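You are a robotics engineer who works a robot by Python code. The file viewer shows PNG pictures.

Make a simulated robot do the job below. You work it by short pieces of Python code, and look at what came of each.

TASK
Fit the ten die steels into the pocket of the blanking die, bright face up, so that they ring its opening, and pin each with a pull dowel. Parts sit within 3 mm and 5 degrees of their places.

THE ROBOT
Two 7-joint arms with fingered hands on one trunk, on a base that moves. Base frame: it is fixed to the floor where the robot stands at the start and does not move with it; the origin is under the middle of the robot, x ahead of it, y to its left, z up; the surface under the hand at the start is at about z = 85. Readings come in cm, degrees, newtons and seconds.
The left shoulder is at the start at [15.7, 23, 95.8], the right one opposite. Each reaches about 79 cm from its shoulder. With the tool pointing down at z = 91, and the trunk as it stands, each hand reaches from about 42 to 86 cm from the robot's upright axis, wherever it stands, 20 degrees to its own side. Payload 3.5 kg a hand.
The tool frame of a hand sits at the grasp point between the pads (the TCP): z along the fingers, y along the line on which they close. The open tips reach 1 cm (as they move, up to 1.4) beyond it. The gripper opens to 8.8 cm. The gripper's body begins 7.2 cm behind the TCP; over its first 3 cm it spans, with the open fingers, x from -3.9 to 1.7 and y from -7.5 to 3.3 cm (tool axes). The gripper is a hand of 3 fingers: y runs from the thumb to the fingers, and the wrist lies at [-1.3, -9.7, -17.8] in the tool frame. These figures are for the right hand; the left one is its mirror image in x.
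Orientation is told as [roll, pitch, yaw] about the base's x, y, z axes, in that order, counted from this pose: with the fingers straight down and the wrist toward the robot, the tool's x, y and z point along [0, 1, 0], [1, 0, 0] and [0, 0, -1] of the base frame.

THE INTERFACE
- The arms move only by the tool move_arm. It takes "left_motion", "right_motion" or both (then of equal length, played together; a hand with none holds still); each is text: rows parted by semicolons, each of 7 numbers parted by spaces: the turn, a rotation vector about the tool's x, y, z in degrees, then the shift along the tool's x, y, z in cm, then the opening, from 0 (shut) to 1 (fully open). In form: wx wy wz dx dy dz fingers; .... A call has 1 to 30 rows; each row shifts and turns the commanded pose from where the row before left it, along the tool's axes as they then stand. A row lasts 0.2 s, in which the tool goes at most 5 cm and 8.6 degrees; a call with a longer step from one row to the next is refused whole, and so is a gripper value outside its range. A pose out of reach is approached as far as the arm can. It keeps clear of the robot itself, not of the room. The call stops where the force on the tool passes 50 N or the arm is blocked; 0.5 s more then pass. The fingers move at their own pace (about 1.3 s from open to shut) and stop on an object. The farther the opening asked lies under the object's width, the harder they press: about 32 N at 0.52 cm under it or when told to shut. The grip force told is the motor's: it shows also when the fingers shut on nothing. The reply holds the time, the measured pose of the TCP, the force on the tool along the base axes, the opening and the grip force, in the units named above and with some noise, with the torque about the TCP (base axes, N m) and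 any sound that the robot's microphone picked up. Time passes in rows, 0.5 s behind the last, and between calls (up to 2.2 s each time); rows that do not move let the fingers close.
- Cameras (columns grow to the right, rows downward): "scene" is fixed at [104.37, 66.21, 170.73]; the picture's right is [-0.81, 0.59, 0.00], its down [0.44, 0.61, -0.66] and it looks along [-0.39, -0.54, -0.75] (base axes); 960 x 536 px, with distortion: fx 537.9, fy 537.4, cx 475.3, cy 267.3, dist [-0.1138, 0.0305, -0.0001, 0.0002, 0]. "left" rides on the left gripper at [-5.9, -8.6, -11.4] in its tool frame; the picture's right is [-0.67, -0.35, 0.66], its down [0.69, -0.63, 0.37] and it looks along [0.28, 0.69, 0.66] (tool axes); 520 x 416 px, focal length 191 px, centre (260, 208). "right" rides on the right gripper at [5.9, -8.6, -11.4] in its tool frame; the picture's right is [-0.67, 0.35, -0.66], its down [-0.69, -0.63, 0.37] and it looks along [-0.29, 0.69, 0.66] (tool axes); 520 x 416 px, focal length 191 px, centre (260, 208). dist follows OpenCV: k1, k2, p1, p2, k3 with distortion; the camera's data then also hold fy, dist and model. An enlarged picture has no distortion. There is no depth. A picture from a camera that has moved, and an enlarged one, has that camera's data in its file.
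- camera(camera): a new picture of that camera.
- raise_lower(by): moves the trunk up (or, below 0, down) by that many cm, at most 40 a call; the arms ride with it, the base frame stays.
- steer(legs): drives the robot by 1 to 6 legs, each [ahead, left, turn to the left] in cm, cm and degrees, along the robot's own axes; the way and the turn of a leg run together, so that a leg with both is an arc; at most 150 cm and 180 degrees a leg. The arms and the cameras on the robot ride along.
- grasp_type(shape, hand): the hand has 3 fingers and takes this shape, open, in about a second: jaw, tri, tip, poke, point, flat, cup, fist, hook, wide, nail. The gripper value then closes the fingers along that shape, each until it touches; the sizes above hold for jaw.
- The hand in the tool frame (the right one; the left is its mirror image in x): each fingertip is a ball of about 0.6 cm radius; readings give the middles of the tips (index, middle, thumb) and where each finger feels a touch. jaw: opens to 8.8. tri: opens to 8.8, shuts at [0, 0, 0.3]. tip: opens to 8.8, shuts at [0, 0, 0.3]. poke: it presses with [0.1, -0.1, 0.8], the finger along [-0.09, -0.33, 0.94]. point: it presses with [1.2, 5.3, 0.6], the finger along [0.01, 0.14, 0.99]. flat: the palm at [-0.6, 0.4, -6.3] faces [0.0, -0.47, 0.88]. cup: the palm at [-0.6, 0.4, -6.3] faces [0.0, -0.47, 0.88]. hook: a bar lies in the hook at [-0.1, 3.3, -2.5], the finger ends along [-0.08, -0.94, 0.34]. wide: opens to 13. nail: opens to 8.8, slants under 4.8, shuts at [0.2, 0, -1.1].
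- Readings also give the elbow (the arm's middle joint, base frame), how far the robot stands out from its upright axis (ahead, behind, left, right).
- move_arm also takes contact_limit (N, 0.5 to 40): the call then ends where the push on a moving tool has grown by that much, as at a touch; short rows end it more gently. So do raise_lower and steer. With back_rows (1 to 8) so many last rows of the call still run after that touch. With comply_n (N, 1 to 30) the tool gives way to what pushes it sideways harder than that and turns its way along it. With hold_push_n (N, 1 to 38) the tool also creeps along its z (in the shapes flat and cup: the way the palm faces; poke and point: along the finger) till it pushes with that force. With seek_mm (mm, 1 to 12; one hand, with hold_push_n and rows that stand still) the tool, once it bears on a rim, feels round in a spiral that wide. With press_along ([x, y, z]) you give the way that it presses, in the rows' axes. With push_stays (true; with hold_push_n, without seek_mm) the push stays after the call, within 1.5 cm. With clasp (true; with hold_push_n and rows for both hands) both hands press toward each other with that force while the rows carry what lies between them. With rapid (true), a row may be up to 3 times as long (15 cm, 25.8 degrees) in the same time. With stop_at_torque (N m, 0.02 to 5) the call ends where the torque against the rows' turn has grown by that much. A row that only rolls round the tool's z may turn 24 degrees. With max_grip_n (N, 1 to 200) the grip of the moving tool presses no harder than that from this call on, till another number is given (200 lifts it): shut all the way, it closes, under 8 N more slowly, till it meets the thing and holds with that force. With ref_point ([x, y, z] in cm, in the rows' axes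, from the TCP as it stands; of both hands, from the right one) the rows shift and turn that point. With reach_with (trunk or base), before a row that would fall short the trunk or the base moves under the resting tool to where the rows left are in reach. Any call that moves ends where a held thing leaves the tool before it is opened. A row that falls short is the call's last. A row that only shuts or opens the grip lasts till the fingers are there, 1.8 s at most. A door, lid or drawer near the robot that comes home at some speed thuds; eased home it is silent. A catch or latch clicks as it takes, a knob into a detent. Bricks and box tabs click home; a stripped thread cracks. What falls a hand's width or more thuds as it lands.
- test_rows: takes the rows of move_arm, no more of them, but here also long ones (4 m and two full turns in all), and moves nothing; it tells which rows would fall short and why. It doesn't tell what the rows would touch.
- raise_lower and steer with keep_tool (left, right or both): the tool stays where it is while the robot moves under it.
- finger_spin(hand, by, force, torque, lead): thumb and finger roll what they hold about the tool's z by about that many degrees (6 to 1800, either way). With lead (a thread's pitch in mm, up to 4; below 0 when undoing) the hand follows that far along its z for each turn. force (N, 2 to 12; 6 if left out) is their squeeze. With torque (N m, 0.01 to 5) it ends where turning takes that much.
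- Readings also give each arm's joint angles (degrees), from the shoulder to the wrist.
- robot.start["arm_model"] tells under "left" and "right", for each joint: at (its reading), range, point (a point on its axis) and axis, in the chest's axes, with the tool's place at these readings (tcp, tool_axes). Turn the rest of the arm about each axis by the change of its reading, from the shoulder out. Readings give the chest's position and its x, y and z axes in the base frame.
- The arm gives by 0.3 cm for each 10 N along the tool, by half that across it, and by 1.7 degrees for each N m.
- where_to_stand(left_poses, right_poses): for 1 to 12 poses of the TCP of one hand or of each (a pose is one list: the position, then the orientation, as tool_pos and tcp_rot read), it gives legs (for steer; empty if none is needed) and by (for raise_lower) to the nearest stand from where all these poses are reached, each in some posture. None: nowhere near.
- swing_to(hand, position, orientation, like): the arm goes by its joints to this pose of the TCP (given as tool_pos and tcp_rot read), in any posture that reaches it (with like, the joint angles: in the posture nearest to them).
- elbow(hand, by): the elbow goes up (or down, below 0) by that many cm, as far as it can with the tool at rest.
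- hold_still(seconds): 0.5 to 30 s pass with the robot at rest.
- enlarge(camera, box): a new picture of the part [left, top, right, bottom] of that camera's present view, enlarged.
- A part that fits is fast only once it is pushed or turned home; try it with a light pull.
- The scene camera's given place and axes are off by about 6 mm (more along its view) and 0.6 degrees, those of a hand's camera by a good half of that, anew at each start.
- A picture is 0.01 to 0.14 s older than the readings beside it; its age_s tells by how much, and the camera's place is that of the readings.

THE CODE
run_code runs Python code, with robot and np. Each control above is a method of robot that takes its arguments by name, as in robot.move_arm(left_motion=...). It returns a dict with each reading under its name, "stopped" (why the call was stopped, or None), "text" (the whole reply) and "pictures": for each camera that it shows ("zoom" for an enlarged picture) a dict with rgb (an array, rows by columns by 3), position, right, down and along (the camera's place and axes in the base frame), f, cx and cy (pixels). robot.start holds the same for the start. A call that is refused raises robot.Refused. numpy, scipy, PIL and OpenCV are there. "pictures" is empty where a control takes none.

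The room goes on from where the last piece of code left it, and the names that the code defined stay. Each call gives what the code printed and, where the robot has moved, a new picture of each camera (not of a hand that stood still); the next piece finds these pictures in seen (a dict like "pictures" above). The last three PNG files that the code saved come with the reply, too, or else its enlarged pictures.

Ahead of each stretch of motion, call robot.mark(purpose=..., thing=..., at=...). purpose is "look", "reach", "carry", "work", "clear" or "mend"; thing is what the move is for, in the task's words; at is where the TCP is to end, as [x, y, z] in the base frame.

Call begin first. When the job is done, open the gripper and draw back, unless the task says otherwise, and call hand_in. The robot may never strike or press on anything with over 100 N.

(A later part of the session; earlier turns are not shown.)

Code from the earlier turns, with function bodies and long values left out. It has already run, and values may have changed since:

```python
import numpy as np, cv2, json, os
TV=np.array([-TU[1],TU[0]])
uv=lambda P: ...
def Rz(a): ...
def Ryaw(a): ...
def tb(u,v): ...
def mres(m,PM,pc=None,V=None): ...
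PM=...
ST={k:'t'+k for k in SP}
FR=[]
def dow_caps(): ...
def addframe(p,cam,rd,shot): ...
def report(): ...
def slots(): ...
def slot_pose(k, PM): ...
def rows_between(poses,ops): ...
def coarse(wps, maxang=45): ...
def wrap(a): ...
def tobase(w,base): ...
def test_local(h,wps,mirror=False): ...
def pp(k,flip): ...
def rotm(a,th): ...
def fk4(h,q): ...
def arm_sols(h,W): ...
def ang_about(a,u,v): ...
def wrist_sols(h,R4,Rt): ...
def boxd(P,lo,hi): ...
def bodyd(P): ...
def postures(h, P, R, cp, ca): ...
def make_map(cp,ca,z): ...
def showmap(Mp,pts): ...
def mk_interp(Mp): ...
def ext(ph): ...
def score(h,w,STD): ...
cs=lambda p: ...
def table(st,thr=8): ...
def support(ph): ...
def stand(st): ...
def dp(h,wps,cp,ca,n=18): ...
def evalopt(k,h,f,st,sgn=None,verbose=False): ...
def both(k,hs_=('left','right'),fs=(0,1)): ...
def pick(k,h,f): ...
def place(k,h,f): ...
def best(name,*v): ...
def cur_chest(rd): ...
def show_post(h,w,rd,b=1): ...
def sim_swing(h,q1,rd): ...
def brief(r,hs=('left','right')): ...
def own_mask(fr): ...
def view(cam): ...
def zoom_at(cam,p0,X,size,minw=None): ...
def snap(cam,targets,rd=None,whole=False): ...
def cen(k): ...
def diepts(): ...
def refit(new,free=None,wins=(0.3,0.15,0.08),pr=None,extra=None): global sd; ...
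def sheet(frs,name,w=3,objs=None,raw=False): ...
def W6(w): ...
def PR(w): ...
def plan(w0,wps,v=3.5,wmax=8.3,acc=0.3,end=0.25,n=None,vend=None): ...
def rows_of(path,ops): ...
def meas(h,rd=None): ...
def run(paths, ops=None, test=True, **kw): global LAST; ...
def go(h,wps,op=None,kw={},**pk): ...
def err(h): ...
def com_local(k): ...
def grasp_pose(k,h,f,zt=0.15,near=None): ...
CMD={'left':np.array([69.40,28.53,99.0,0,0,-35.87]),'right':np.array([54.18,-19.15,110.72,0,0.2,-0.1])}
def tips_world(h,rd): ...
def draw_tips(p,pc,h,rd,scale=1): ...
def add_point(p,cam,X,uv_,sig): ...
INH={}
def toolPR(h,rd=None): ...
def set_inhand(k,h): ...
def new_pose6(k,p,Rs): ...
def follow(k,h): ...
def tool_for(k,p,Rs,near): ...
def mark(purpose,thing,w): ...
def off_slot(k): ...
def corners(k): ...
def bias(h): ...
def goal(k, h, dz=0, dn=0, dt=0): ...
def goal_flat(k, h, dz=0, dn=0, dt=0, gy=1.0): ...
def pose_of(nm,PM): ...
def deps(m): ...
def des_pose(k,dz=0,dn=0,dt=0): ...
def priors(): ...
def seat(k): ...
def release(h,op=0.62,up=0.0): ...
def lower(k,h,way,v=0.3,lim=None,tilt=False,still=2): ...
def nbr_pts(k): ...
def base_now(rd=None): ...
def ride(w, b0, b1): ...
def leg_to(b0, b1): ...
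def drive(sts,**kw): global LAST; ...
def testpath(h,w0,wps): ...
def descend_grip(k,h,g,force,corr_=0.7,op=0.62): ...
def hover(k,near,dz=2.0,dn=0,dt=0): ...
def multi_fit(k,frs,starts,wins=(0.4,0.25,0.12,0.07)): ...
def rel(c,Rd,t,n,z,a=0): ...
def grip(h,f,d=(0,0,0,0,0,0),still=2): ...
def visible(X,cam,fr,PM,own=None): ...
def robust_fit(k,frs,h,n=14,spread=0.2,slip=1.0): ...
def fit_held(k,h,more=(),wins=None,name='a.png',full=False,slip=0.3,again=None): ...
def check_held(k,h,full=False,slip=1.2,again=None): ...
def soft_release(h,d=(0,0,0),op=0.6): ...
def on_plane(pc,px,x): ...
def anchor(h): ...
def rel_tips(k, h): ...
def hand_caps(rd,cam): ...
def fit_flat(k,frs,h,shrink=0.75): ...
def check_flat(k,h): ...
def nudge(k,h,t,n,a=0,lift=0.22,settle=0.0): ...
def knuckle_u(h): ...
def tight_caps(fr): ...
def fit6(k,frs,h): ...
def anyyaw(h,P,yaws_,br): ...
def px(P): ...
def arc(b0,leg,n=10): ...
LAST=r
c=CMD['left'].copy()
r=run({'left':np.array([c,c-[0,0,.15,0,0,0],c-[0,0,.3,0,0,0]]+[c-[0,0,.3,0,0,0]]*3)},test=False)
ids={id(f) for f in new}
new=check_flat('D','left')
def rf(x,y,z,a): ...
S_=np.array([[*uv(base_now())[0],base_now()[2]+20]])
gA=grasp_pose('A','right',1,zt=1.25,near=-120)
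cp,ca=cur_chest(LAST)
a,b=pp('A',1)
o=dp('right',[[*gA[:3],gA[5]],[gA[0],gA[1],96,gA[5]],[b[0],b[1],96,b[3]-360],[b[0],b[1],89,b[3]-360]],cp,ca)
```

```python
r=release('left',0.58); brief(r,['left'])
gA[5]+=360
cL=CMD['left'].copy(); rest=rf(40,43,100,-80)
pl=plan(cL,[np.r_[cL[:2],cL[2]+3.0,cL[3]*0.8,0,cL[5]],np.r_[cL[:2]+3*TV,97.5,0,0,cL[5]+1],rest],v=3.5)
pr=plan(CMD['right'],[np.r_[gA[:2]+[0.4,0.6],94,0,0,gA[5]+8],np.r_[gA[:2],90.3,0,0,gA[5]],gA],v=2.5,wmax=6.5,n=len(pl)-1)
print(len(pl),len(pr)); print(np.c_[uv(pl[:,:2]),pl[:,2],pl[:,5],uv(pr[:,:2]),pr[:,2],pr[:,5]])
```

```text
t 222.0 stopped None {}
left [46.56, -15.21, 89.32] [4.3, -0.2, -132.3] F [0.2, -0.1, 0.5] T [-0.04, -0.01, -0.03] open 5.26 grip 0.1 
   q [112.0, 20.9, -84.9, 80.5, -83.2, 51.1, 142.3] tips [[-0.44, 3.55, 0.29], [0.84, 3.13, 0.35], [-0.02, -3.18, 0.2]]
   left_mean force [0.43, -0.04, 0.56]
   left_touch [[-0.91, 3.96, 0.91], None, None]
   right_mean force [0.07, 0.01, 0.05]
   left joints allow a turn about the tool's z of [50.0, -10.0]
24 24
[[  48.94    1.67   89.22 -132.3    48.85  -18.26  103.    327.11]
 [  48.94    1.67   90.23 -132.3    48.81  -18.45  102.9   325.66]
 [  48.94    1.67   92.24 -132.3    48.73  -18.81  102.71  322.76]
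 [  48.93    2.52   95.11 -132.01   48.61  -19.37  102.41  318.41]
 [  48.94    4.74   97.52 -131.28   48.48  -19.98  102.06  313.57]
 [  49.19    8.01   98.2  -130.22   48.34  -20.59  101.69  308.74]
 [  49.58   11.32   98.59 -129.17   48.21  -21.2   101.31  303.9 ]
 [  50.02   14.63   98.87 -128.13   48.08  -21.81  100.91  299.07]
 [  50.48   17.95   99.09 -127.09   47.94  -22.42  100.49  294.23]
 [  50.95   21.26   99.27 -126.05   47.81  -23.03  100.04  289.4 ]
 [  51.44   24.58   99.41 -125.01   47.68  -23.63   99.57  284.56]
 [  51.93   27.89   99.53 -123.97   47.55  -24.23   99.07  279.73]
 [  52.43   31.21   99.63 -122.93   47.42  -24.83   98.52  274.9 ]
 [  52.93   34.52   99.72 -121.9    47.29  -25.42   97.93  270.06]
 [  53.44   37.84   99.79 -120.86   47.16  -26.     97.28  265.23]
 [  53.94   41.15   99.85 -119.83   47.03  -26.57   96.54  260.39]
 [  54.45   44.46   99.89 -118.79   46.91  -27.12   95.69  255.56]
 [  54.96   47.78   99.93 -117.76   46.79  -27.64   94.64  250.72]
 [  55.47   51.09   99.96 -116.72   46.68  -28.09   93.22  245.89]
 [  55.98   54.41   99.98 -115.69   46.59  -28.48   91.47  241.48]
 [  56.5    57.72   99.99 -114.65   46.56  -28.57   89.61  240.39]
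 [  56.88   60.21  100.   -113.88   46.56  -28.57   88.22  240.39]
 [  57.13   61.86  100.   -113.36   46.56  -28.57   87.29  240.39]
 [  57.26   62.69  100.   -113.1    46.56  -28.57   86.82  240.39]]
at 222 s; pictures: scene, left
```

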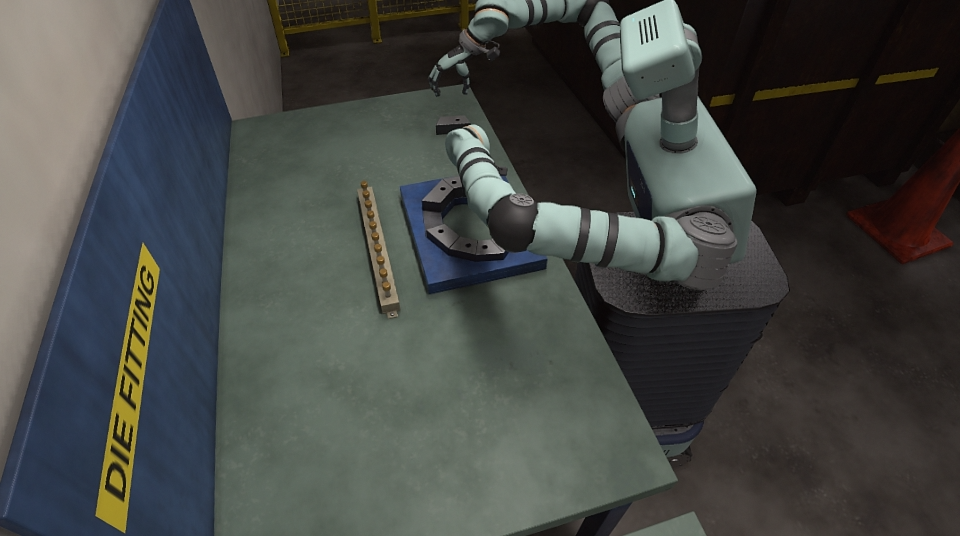

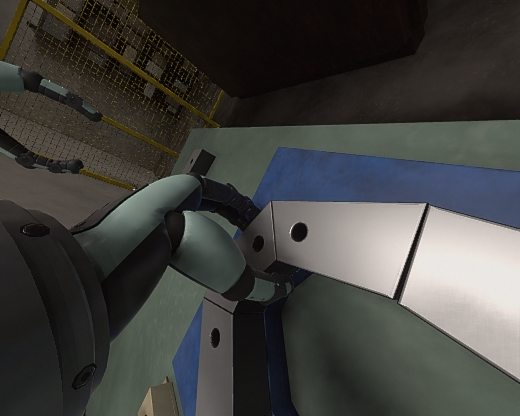

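```python
mark('reach','die steel',gA)
r=run({'left':pl,'right':pr},{'left':0.58,'right':0.76}); brief(r); err('right')
rr=snap('right',[(cen('A'),13)]); sc=snap('scene',[(cen('A'),12),(cen('D'),10),(cen('G'),12),(cen('C'),12)])
s_=refit(rr+sc,free=[ST[k] for k in 'ADEFIC']+['n%d'%rr[0]['shot']],wins=(0.2,0.12,0.07))
for k in 'EFDIC': off_slot(k)
print(PM['n%d'%rr[0]['shot']]); rel_tips('A','right'); print(com_local('A'))
sheet(rr+sc,'a.png',w=2)
```

```text
t 227.7 stopped None {}
left [75.01, 39.38, 99.86] [0.3, -0.1, -113.3] F [0.9, -0.7, 0.6] T [0.01, 0.04, -0.01] open 5.05 grip 0.0 
   q [90.5, 116.7, -76.2, 99.7, -64.1, 96.7, 71.5] tips [[-0.52, 3.14, 0.41], [0.84, 3.13, 0.35], [-0.02, -3.18, 0.2]]
right [33.92, -42.58, 86.95] [-0.3, 0.0, -119.7] F [0.2, 0.1, -1.1] T [0.04, 0.0, 0.0] open 6.7 grip 0.0 
   q [117.6, 88.7, -121.8, 103.1, -137.6, 98.2, -84.5] tips [[0.48, 4.05, 0.29], [-0.89, 3.86, 0.35], [0.01, -4.03, 0.39]]
   left joints allow a turn about the tool's z of [270.0, -70.0]
   right joints allow a turn about the tool's z of [250.0, -80.0]
right meas-cmd [-0.06  0.19  0.13 -0.3   0.   -0.09]
right 32 0.010; scene 55 0.014; scene 533 0.012; scene 609 0.013; scene 776 0.010; 
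E off its place (t,n,z) [0.02 0.03 0.  ] turn [0.   0.   0.02]
F off its place (t,n,z) [-0.03  0.05  0.  ] turn [ 0.    0.   -0.44]
D off its place (t,n,z) [-0.07 -0.04  0.  ] turn [0.   0.   0.53]
I off its place (t,n,z) [-0.03 -0.12  0.  ] turn [ 0.    0.   -0.06]
C off its place (t,n,z) [ 0.03 -0.09  0.  ] turn [0.   0.   1.64]
[ 0.   -0.    0.   -0.07 -0.11 -0.02]
tips in steel frame [[0.74, -4.0, -1.41], [-0.63, -3.81, -1.46], [0.29, 4.08, -1.5]]
[0.06 0.12]
at 228 s; pictures: scene, right, left, a.png
```

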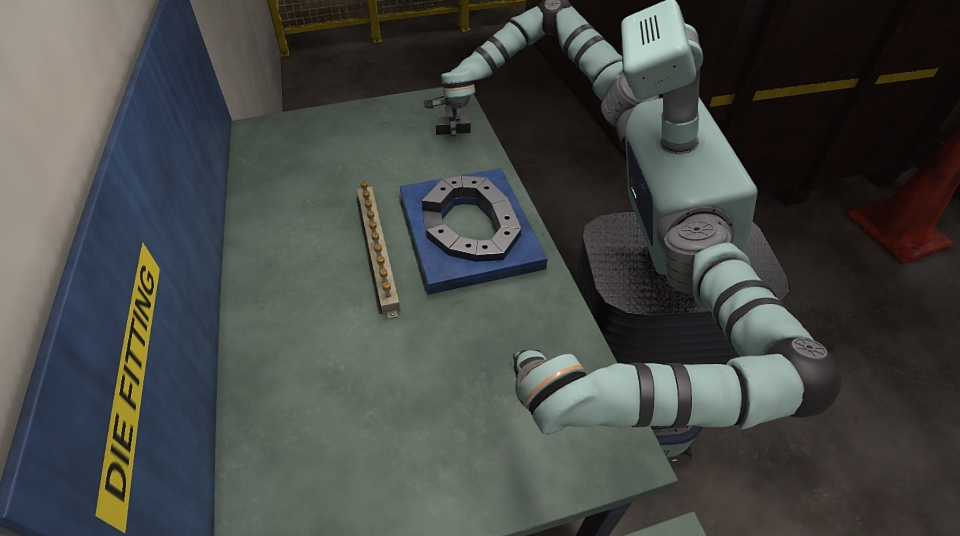

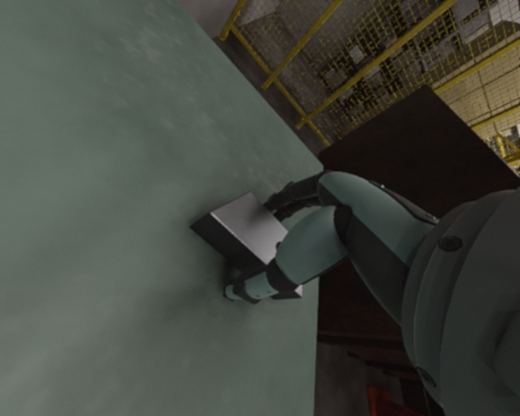

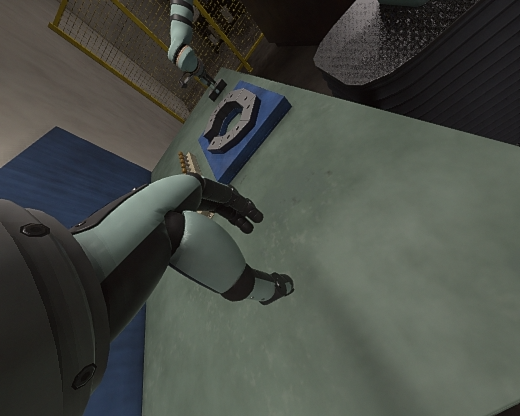

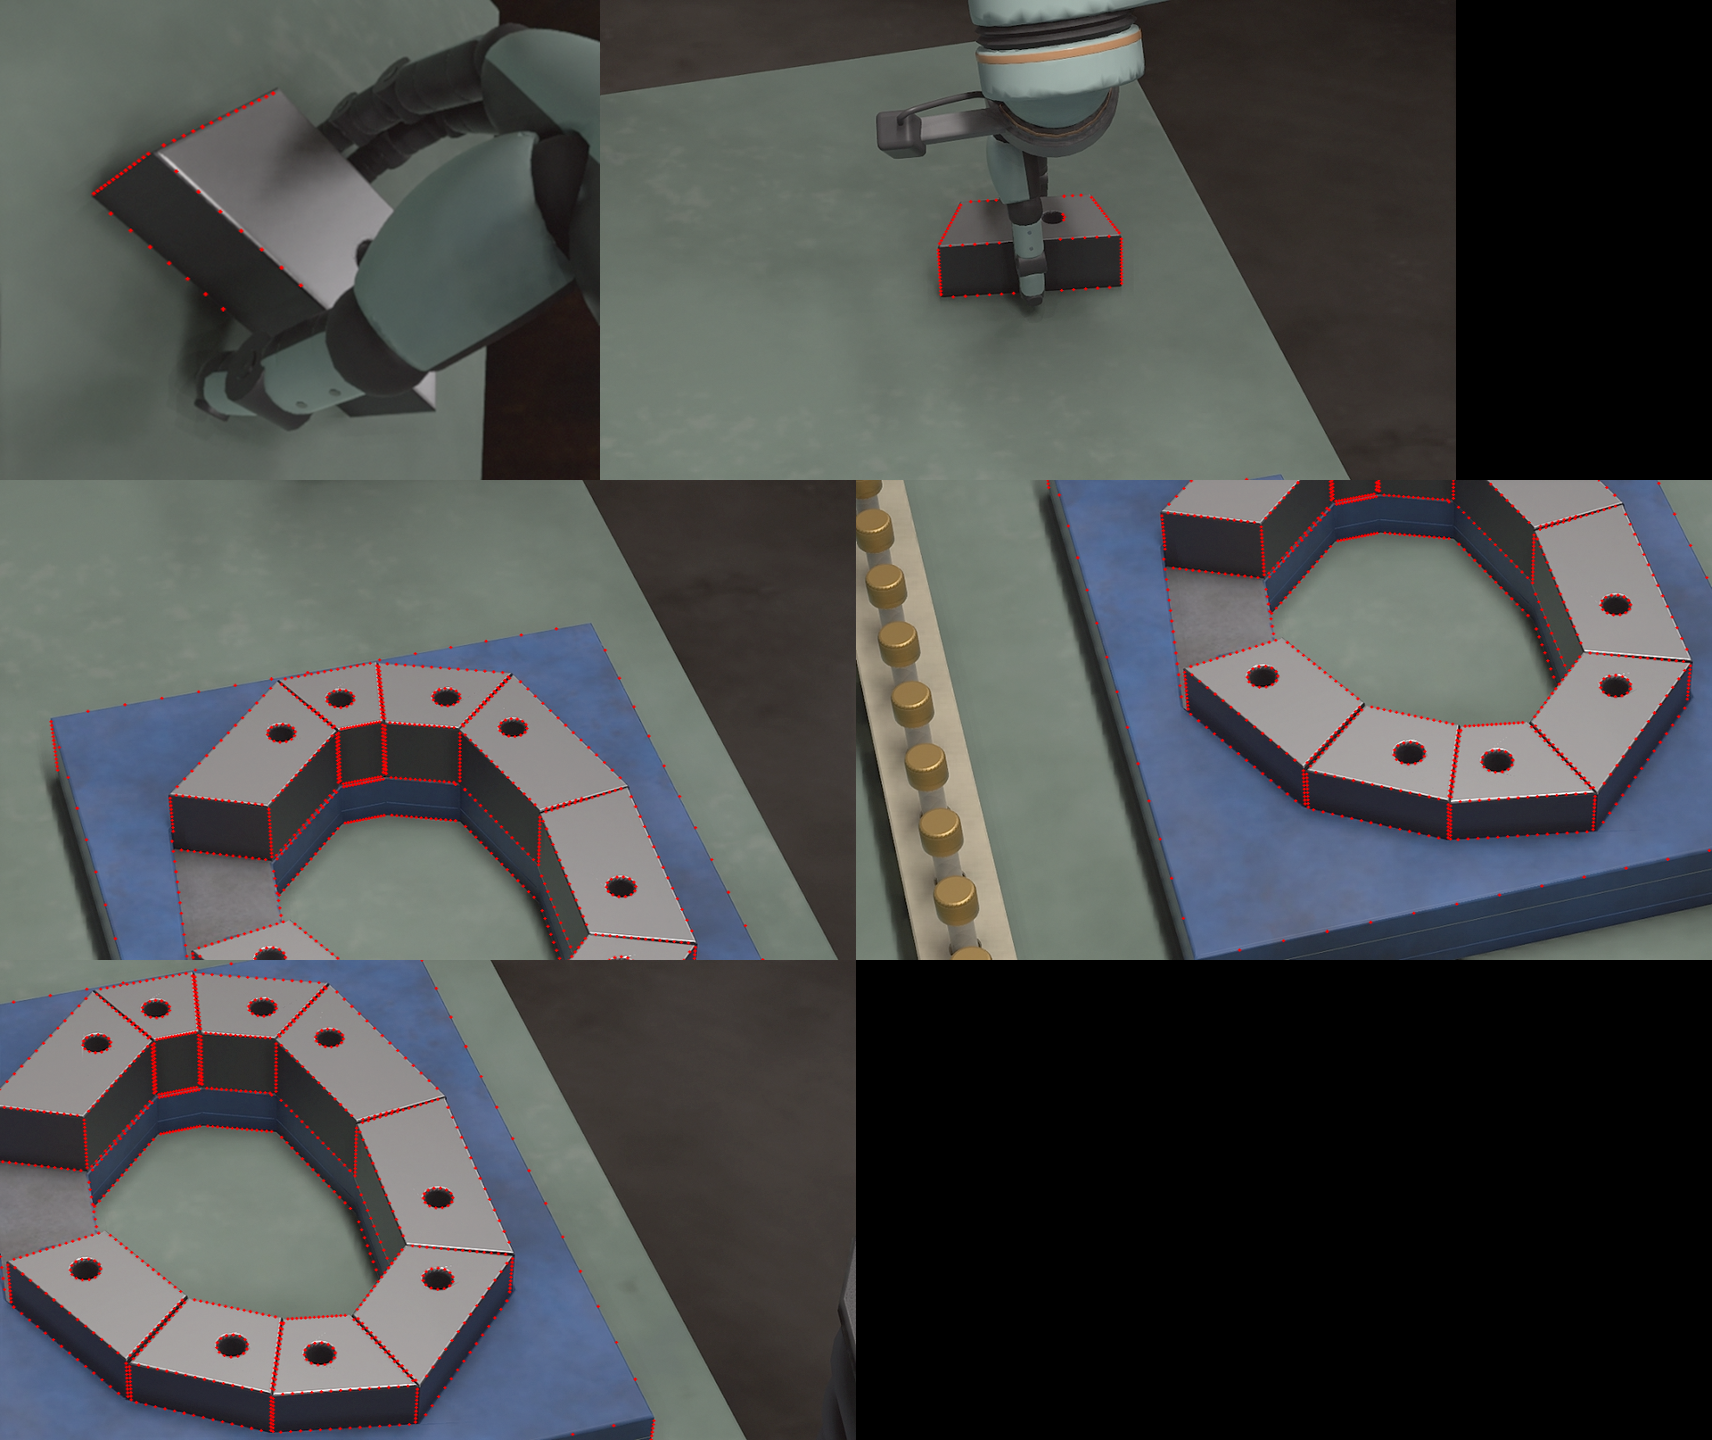

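```python
Rt=Ryaw(CMD['right'][5]); d=np.r_[Rt@[-0.09,0,0],0,0,0]
r=grip('right',26,d); brief(r,['right']); err('right')
set_inhand('A','right'); new=fit_held('A','right',slip=0.1); print(INH['A'])
```

```text
t 230.2 stopped None {}
right [33.92, -42.57, 86.92] [-0.3, 0.0, -119.6] F [0.4, -0.6, 0.5] T [-0.02, -0.01, 0.0] open 3.22 grip 26.2 
   q [117.6, 88.7, -121.8, 103.2, -137.6, 98.2, -84.5] tips [[0.49, 2.48, 0.3], [-0.89, 2.54, 0.24], [-0.03, -2.19, 0.34]]
   left_mean force [0.03, -0.06, -0.39]
   right_mean force [0.07, -0.19, 0.13]
   right_touch [[0.48, 2.22, 0.31], [-0.92, 2.22, 0.35], [-0.04, -1.88, 0.28]]
   right joints allow a turn about the tool's z of [250.0, -80.0]
right meas-cmd [ 0.01  0.16  0.1  -0.3   0.    0.01]
[np.int64(86), np.int64(83), np.int64(81), np.int64(79), np.int64(79), np.int64(78), np.int64(77), np.int64(77), np.int64(77), np.int64(77), np.int64(77), np.int64(76), np.int64(76), np.int64(74), np.int64(64)]
[np.int64(80), np.int64(79), np.int64(77), np.int64(73), np.int64(73), np.int64(72), np.int64(64)]
right 50 0.010; scene 60 0.018; 
pA53 [ 33.79 -42.52  88.15] [  0.37  -0.96 -28.94] sd [0.04 0.06 0.05] [0.35 0.38 0.38] shot [ 0.03 -0.01  0.01] [-0.05 -0.09 -0.03]
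 in hand [-0.15  0.02 -1.22] moved [-0.01 -0.07 -0.07] [ 0.38  0.96 -0.64]
(array([-0.15,  0.02, -1.22]), array([[ 1.  , -0.01, -0.02],
       [-0.01, -1.  ,  0.01],
       [-0.02, -0.01, -1.  ]]))
at 230 s; pictures: scene, right, a.png
```

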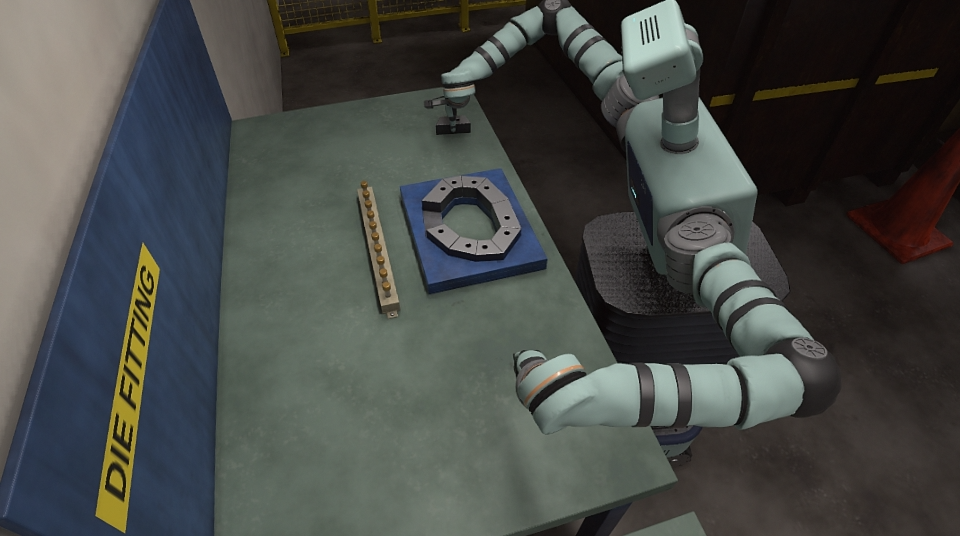

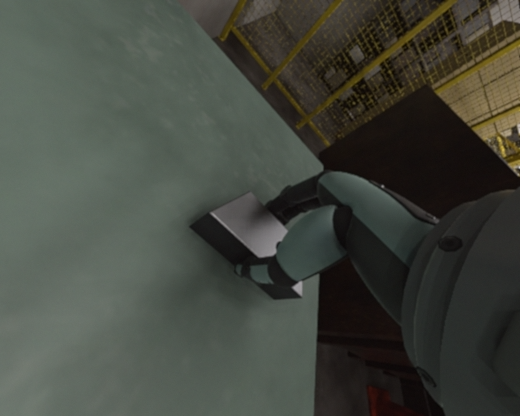

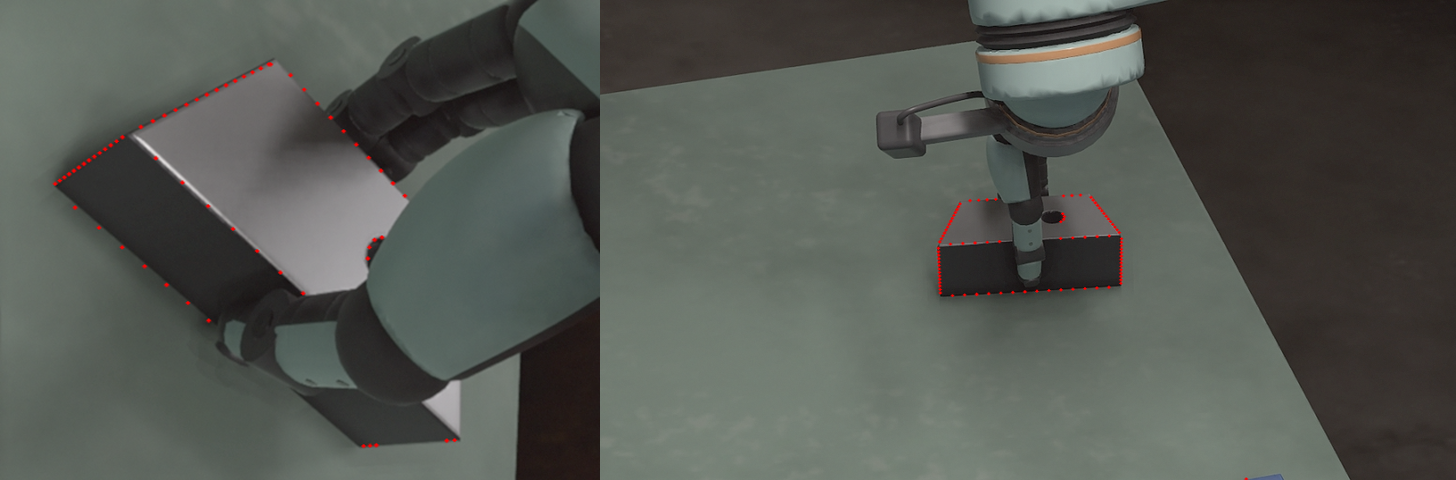

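```python
c=CMD['right'].copy(); tg=hover('A',153,dz=5.0,dn=0.9); print(tg)
w1=np.r_[c[:2]+[0.1,0.1],c[2]+3,0,0,c[5]]; w2=np.r_[tb(50,-19),95,0,0,c[5]-20]; w3=np.r_[tb(58,3),95.8,0,0,tg[5]+14]
p=plan(c,[w1,w2,w3,tg],v=1.9,wmax=4.5,acc=0.2,end=0.2); print(len(p)); print(np.c_[uv(p[:,:2]),p[:,2],p[:,5]][::3])
r=run({'right':p}); brief(r,['right']); err('right')
new=check_held('A','right',slip=0.8)
```

```text
[ 61.14 -11.58  94.05   0.     0.   152.3 ]
30
[[ 46.48 -28.55  86.82 240.39]
 [ 46.51 -28.48  89.04 240.39]
 [ 47.62 -25.49  92.75 234.42]
 [ 49.41 -20.62  94.72 223.98]
 [ 51.27 -15.42  95.26 211.92]
 [ 53.09 -10.2   95.51 198.81]
 [ 54.91  -5.03  95.67 185.64]
 [ 56.84   0.18  95.78 172.74]
 [ 59.02   5.28  95.62 161.47]
 [ 60.9    9.14  94.48 153.79]]
t 236.6 stopped None {}
right [61.39, -11.45, 94.13] [0.3, -0.3, 152.6] F [0.4, 0.6, -8.6] T [-0.03, -0.01, -0.02] open 3.02 grip 25.4 
   q [118.3, 19.9, -110.8, 32.5, -104.1, 159.0, -41.0] tips [[0.49, 2.48, 0.3], [-0.97, 2.61, 0.4], [-0.01, -2.31, 0.28]]
   right_touch [[0.46, 2.17, 0.18], [-0.98, 2.24, 0.41], [-0.03, -1.97, 0.38]]
   right joints allow a turn about the tool's z of [130.0, -220.0]
right meas-cmd [ 0.25  0.13  0.08  0.3  -0.3   0.3 ]
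[np.int64(130), np.int64(129), np.int64(129), np.int64(129), np.int64(129), np.int64(129), np.int64(128), np.int64(128), np.int64(128), np.int64(127), np.int64(124), np.int64(123), np.int64(118), np.int64(85), np.int64(84)]
[np.int64(129), np.int64(128), np.int64(128), np.int64(124), np.int64(124), np.int64(124), np.int64(124)]
right 148 0.018; right 33 0.007; right 277 0.019; scene 622 0.012; 
pA54 [ 61.47 -11.16  95.15] [  -0.64   -2.32 -117.94] sd [0.01 0.01 0.01] [0.28 0.21 0.16] shot [ 0.05 -0.08 -0.03] [-0.1  -0.14 -0.03]
 in hand [-0.29  0.07 -1.02] moved [-0.14  0.05  0.2 ] [-0.71  0.75  1.23]
A off its place (t,n,z) [-0.41  1.02  4.87] turn [-0.66 -2.31 -0.91]
bottom corners off (t,n,z)
 [[-0.24  1.05  4.66]
 [-0.25  0.9   5.05]
 [-0.32  0.93  5.04]
 [-0.31  1.03  4.76]]
at 237 s; pictures: scene, right, a.png
```

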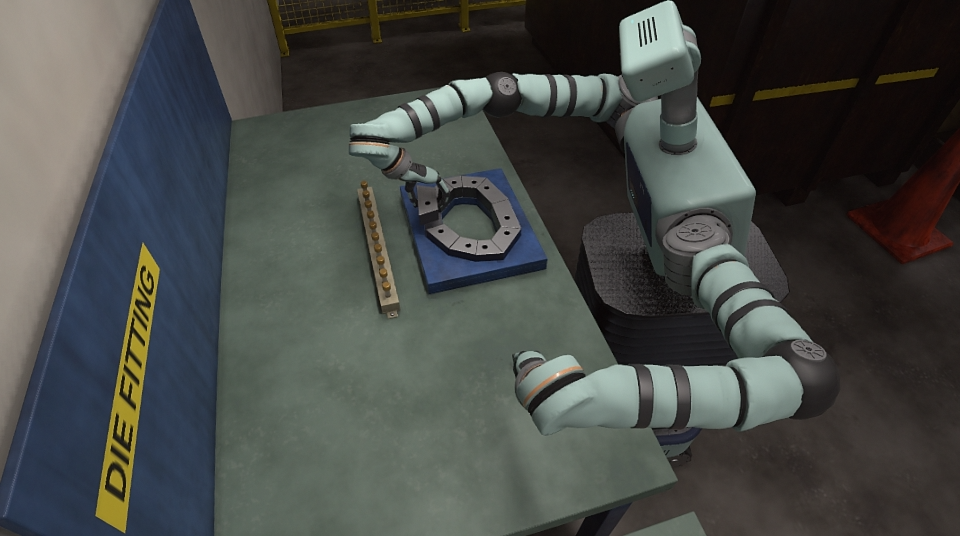

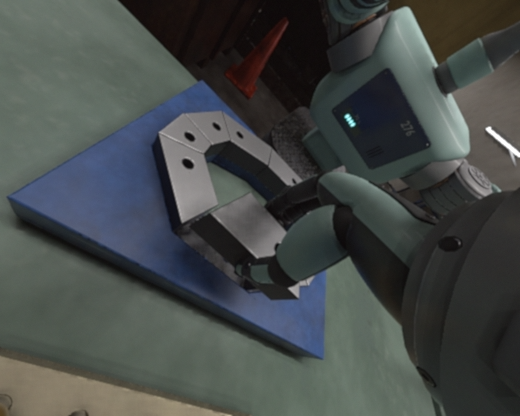

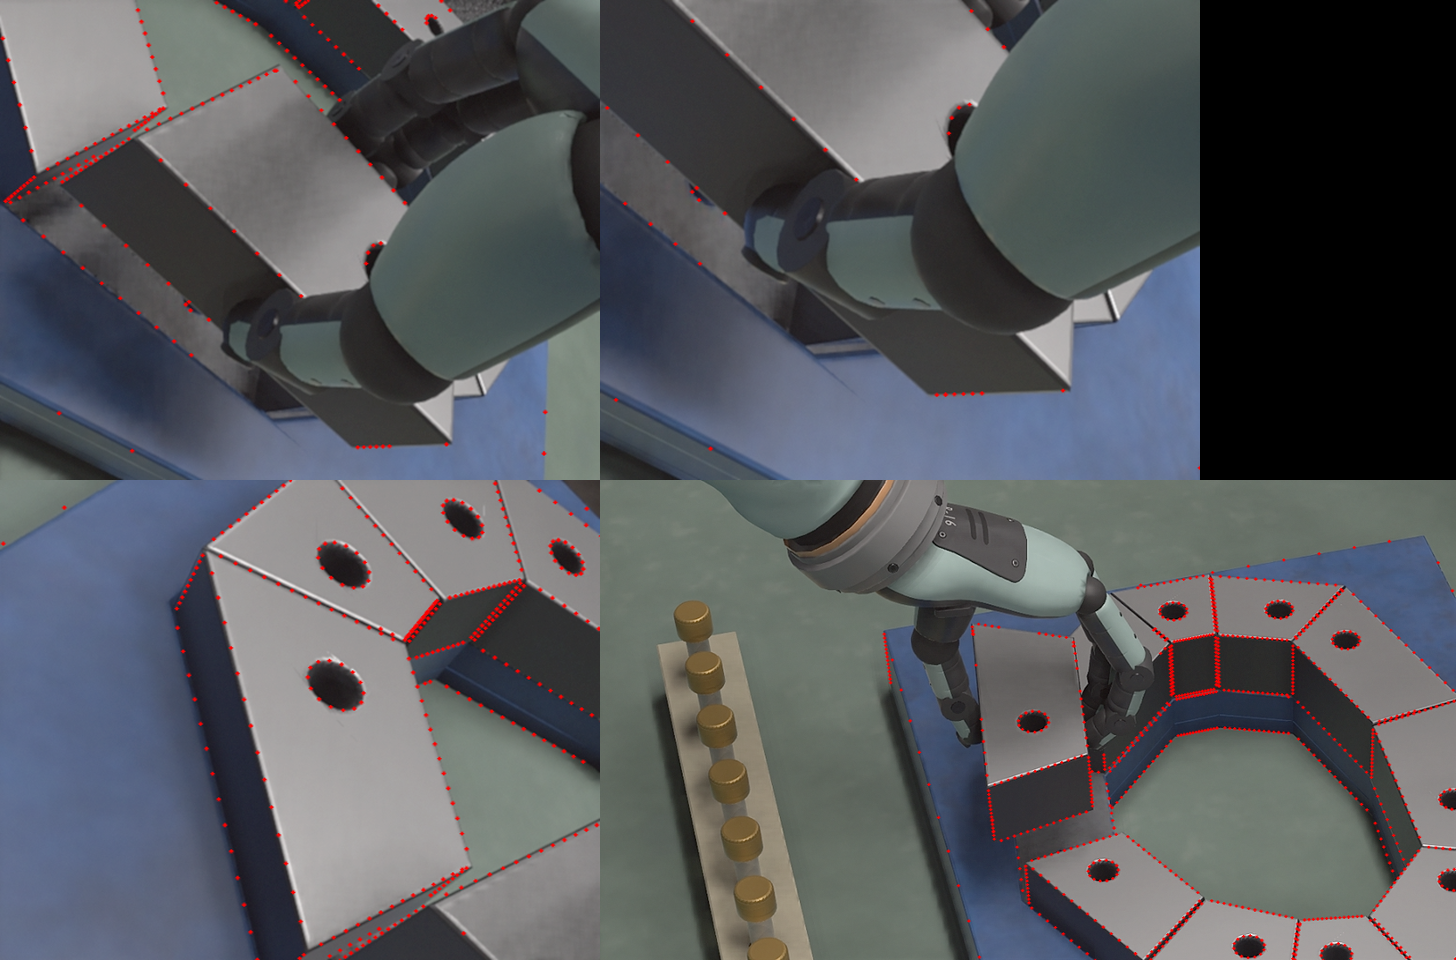

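```python
r=lower('A','right',[(3.9,0.95,0.04),(1.65,0.8,0.04)],v=0.5,lim=8,tilt=True)
new=check_held('A','right',slip=0.2)
```

```text
t 239.7 stopped None {}
right [60.63, -11.63, 90.92] [-2.1, 0.3, 153.5] F [0.8, 0.7, -7.8] T [-0.05, 0.01, -0.01] open 3.03 grip 25.6 
   q [113.3, 25.4, -100.3, 42.2, -101.5, 145.8, -26.7] tips [[0.49, 2.48, 0.3], [-0.97, 2.61, 0.4], [-0.09, -2.34, 0.28]]
   left_mean force [-0.04, 0.02, 0.12]
   right_mean force [0.28, -0.21, -8.16]
   right_touch [[0.57, 2.2, 0.26], [-0.99, 2.25, 0.47], [-0.14, -1.92, 0.32]]
   right joints allow a turn about the tool's z of [130.0, -220.0]
right meas-cmd [-0.15  0.22  0.11  0.21 -0.35  0.3 ]
[np.int64(108), np.int64(108), np.int64(108), np.int64(108), np.int64(108), np.int64(107), np.int64(107), np.int64(107), np.int64(107), np.int64(107), np.int64(107), np.int64(107), np.int64(107), np.int64(107), np.int64(107)]
[np.int64(109), np.int64(107), np.int64(107), np.int64(107), np.int64(107), np.int64(107), np.int64(107)]
right 109 0.011; right 61 0.010; right 244 0.021; scene 682 0.010; 
pA55 [ 60.67 -11.44  92.03] [   0.58   -0.29 -116.24] sd [0.01 0.01 0.01] [0.28 0.21 0.18] shot [ 0.03 -0.03 -0.05] [-0.18  0.   -0.11]
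 in hand [-0.23  0.04 -1.1 ] moved [ 0.06 -0.03 -0.08] [ 0.62  0.37 -0.84]
A off its place (t,n,z) [0.2  0.44 1.75] turn [ 0.58 -0.28  0.8 ]
bottom corners off (t,n,z)
 [[0.19 0.4  1.75]
 [0.19 0.54 1.8 ]
 [0.25 0.52 1.75]
 [0.25 0.42 1.71]]
at 240 s; pictures: scene, right, a.png
```

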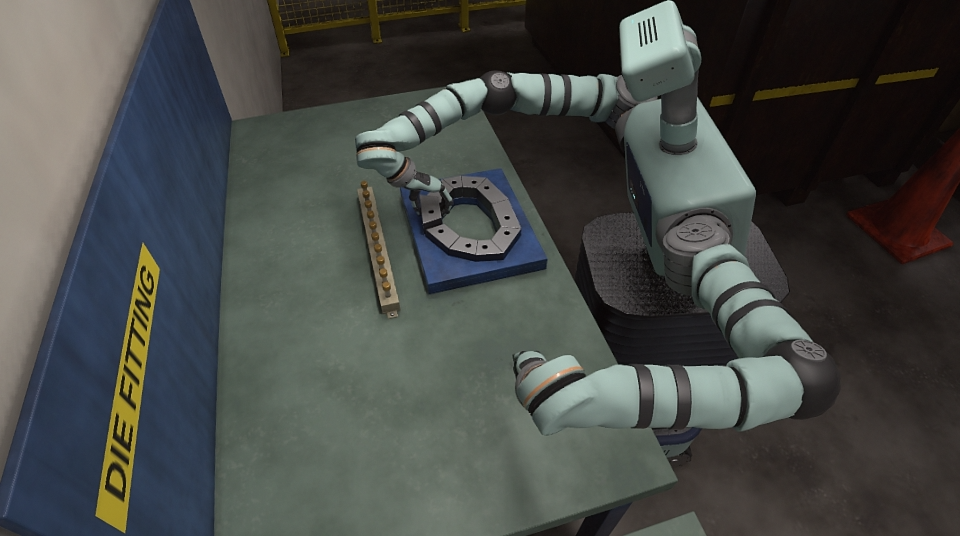

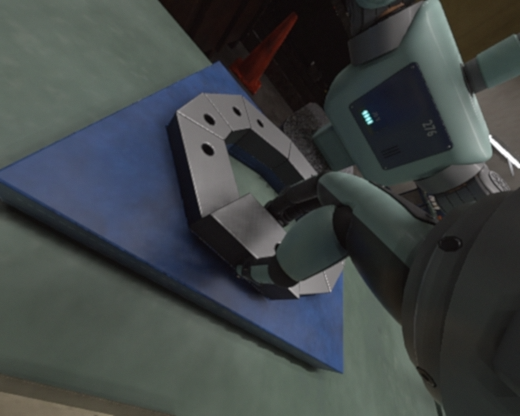

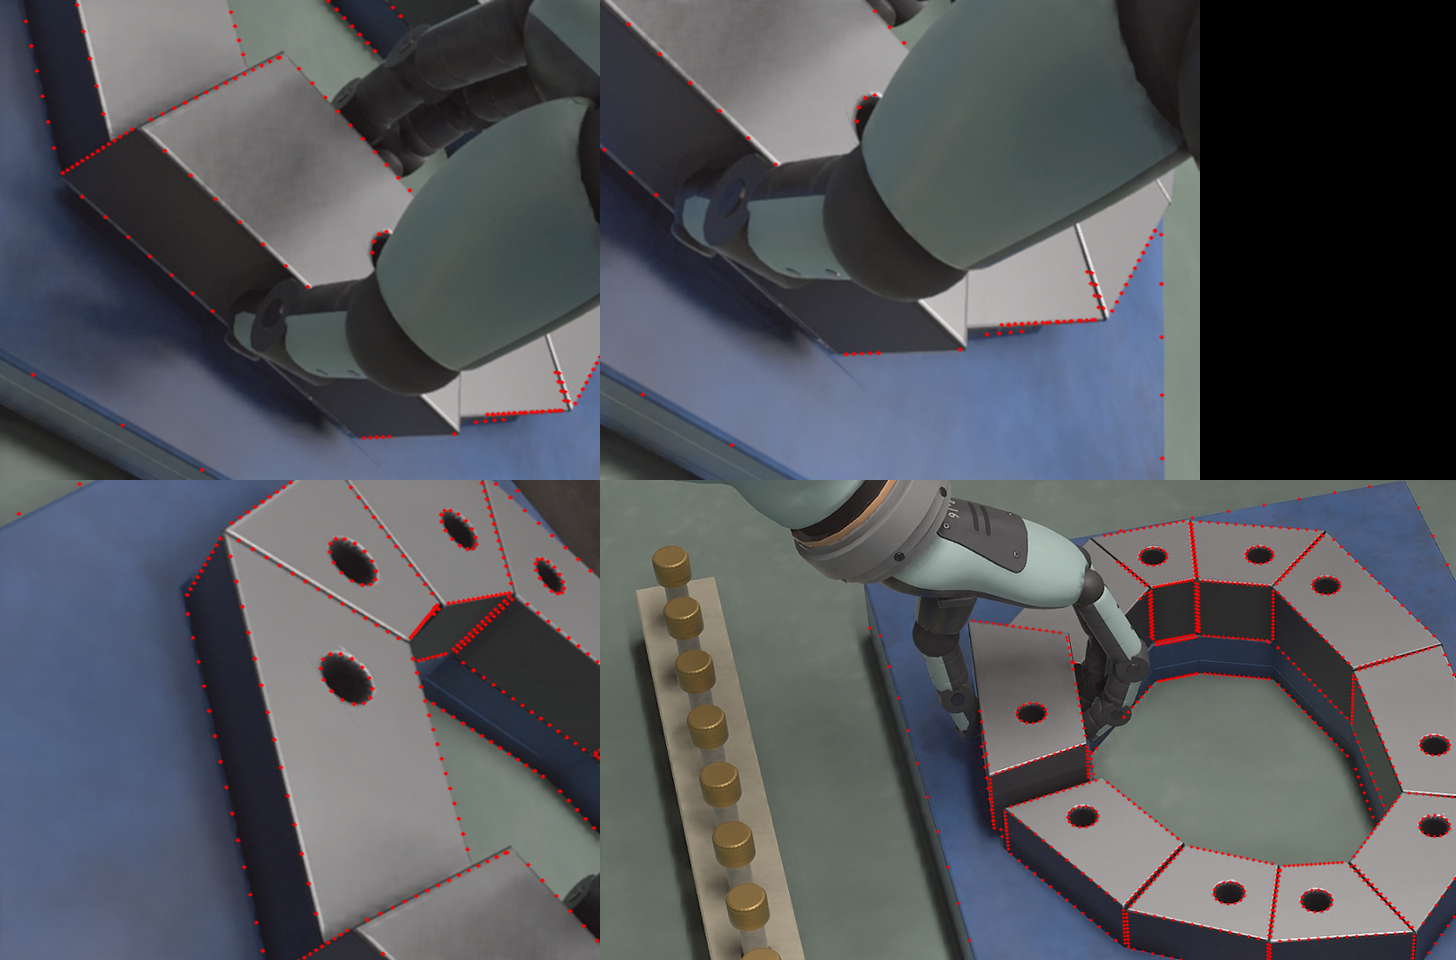

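```python
r=lower('A','right',[(1.5,0.0,0.03),(1.1,-0.02,0.03),(0.45,-0.02,0.03)],v=0.28,lim=6,tilt=False)
new=check_held('A','right',slip=0.2); rel_tips('A','right')
```

```text
t 241.8 stopped None {}
right [60.31, -11.24, 89.56] [-1.9, 0.5, 152.5] F [-0.5, -1.4, -8.3] T [-0.01, 0.0, -0.01] open 3.02 grip 26.1 
   q [111.2, 26.6, -97.1, 45.7, -100.9, 141.6, -20.3] tips [[0.49, 2.48, 0.3], [-0.92, 2.57, 0.41], [-0.09, -2.34, 0.28]]
   left_mean force [-0.34, 0.07, 0.15]
   right_mean force [-0.2, -0.52, -8.2]
   right_touch [[0.49, 2.24, 0.26], [-0.98, 2.12, 0.38], [-0.13, -1.89, 0.28]]
   right joints allow a turn about the tool's z of [130.0, -220.0]
right meas-cmd [-0.13  0.25  0.05  0.41 -0.15  0.09]
[np.int64(84), np.int64(83), np.int64(83), np.int64(83), np.int64(83), np.int64(81), np.int64(81), np.int64(81), np.int64(81), np.int64(80), np.int64(80), np.int64(79), np.int64(79), np.int64(79), np.int64(76)]
[np.int64(86), np.int64(85), np.int64(83), np.int64(82), np.int64(80), np.int64(79), np.int64(74)]
right 111 0.014; right 59 0.012; right 258 0.020; scene 687 0.011; 
pA56 [ 60.32 -11.03  90.58] [   0.56    0.37 -117.33] sd [0.01 0.01 0.01] [0.32 0.21 0.22] shot [ 0.13 -0.01 -0.01] [-0.14 -0.16 -0.11]
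 in hand [-0.23  0.08 -1.02] moved [0.   0.04 0.08] [-0.23 -0.86  0.09]
A off its place (t,n,z) [-0.   -0.06  0.31] turn [ 0.56  0.37 -0.29]
bottom corners off (t,n,z)
 [[-0.01 -0.01  0.36]
 [-0.01 -0.06  0.29]
 [-0.03 -0.05  0.27]
 [-0.03 -0.01  0.31]]
tips in steel frame [[0.95, -2.41, -1.3], [-0.47, -2.5, -1.37], [0.37, 2.41, -1.27]]
at 242 s; pictures: scene, right, a.png
```

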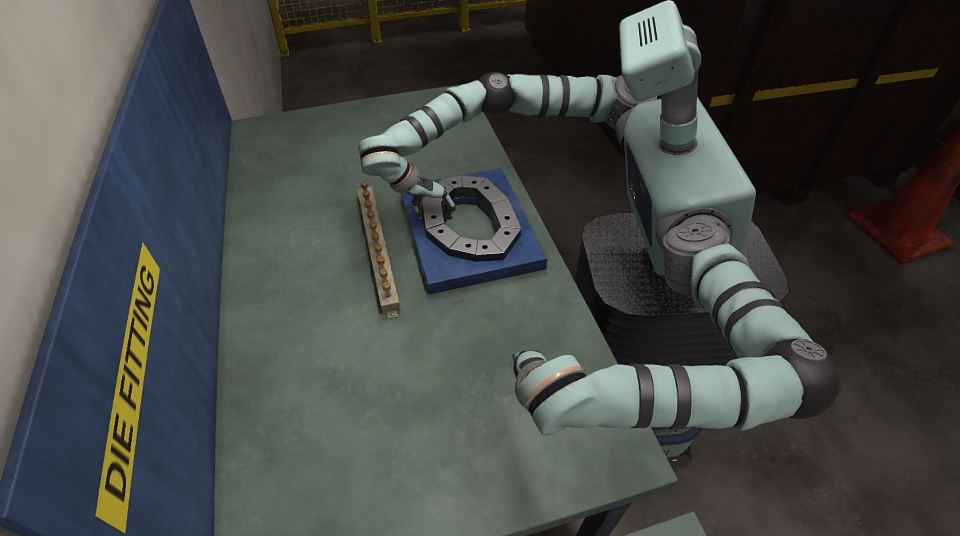

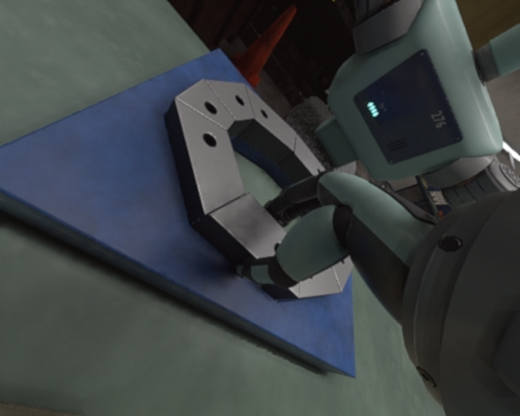

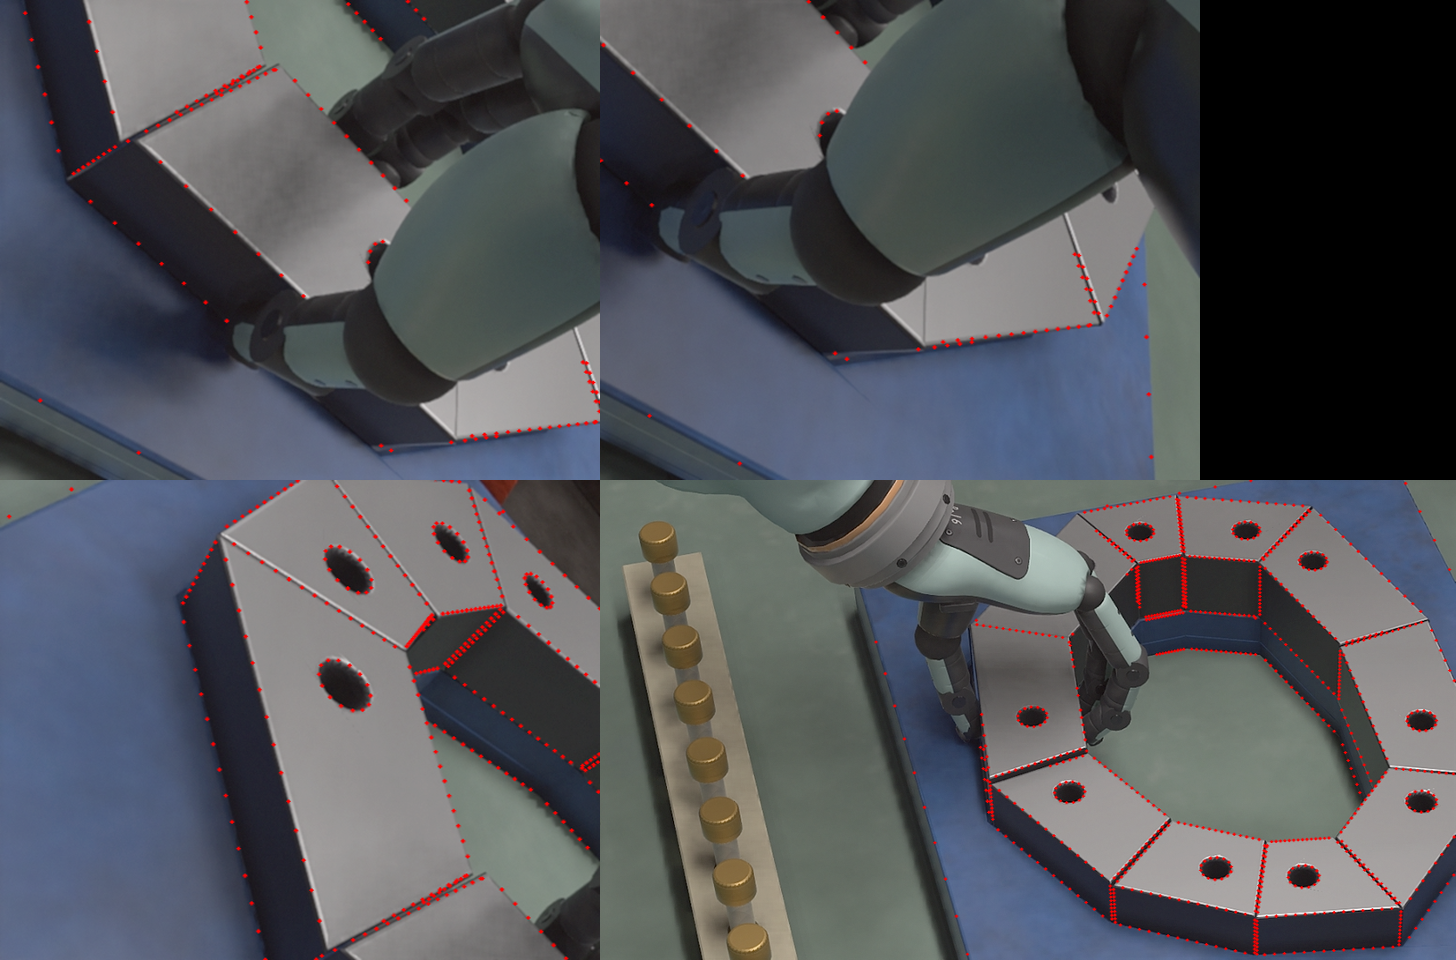

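```python
r=lower('A','right',[(0.15,0.0,0.0),(-0.33,0.0,0.0)],v=0.22,tilt=False,still=3)
seat('A'); new=check_flat('A','right')
```

```text
t 243.5 stopped None {}
right [60.32, -11.34, 89.32] [-2.1, 1.1, 152.8] F [0.0, -1.0, 2.3] T [-0.23, -0.23, -0.07] open 3.04 grip 26.3 
   q [110.8, 26.9, -96.6, 46.2, -100.9, 140.4, -19.5] tips [[0.49, 2.48, 0.3], [-0.89, 2.48, 0.29], [-0.09, -2.34, 0.28]]
   left_mean force [-0.06, -0.18, 0.05]
   right_mean force [-0.5, -0.98, 3.37]
   right_touch [[0.47, 2.15, 0.26], [-0.97, 2.18, 0.29], [0.02, -2.08, 0.48]]
   right joints allow a turn about the tool's z of [130.0, -220.0]
right meas-cmd [-0.18  0.18  0.45  0.21  0.45  0.11]
[76, 75, 72, 71, 66, 66, 64, 54]
right 66 0.025; right 59 0.021; right 229 0.021; scene 705 0.013; 
A off its place (t,n,z) [ 0.16 -0.16  0.  ] turn [ 0.    0.   -0.45]
sd [0.01 0.02 0.  ]
at 244 s; pictures: scene, a.png
```

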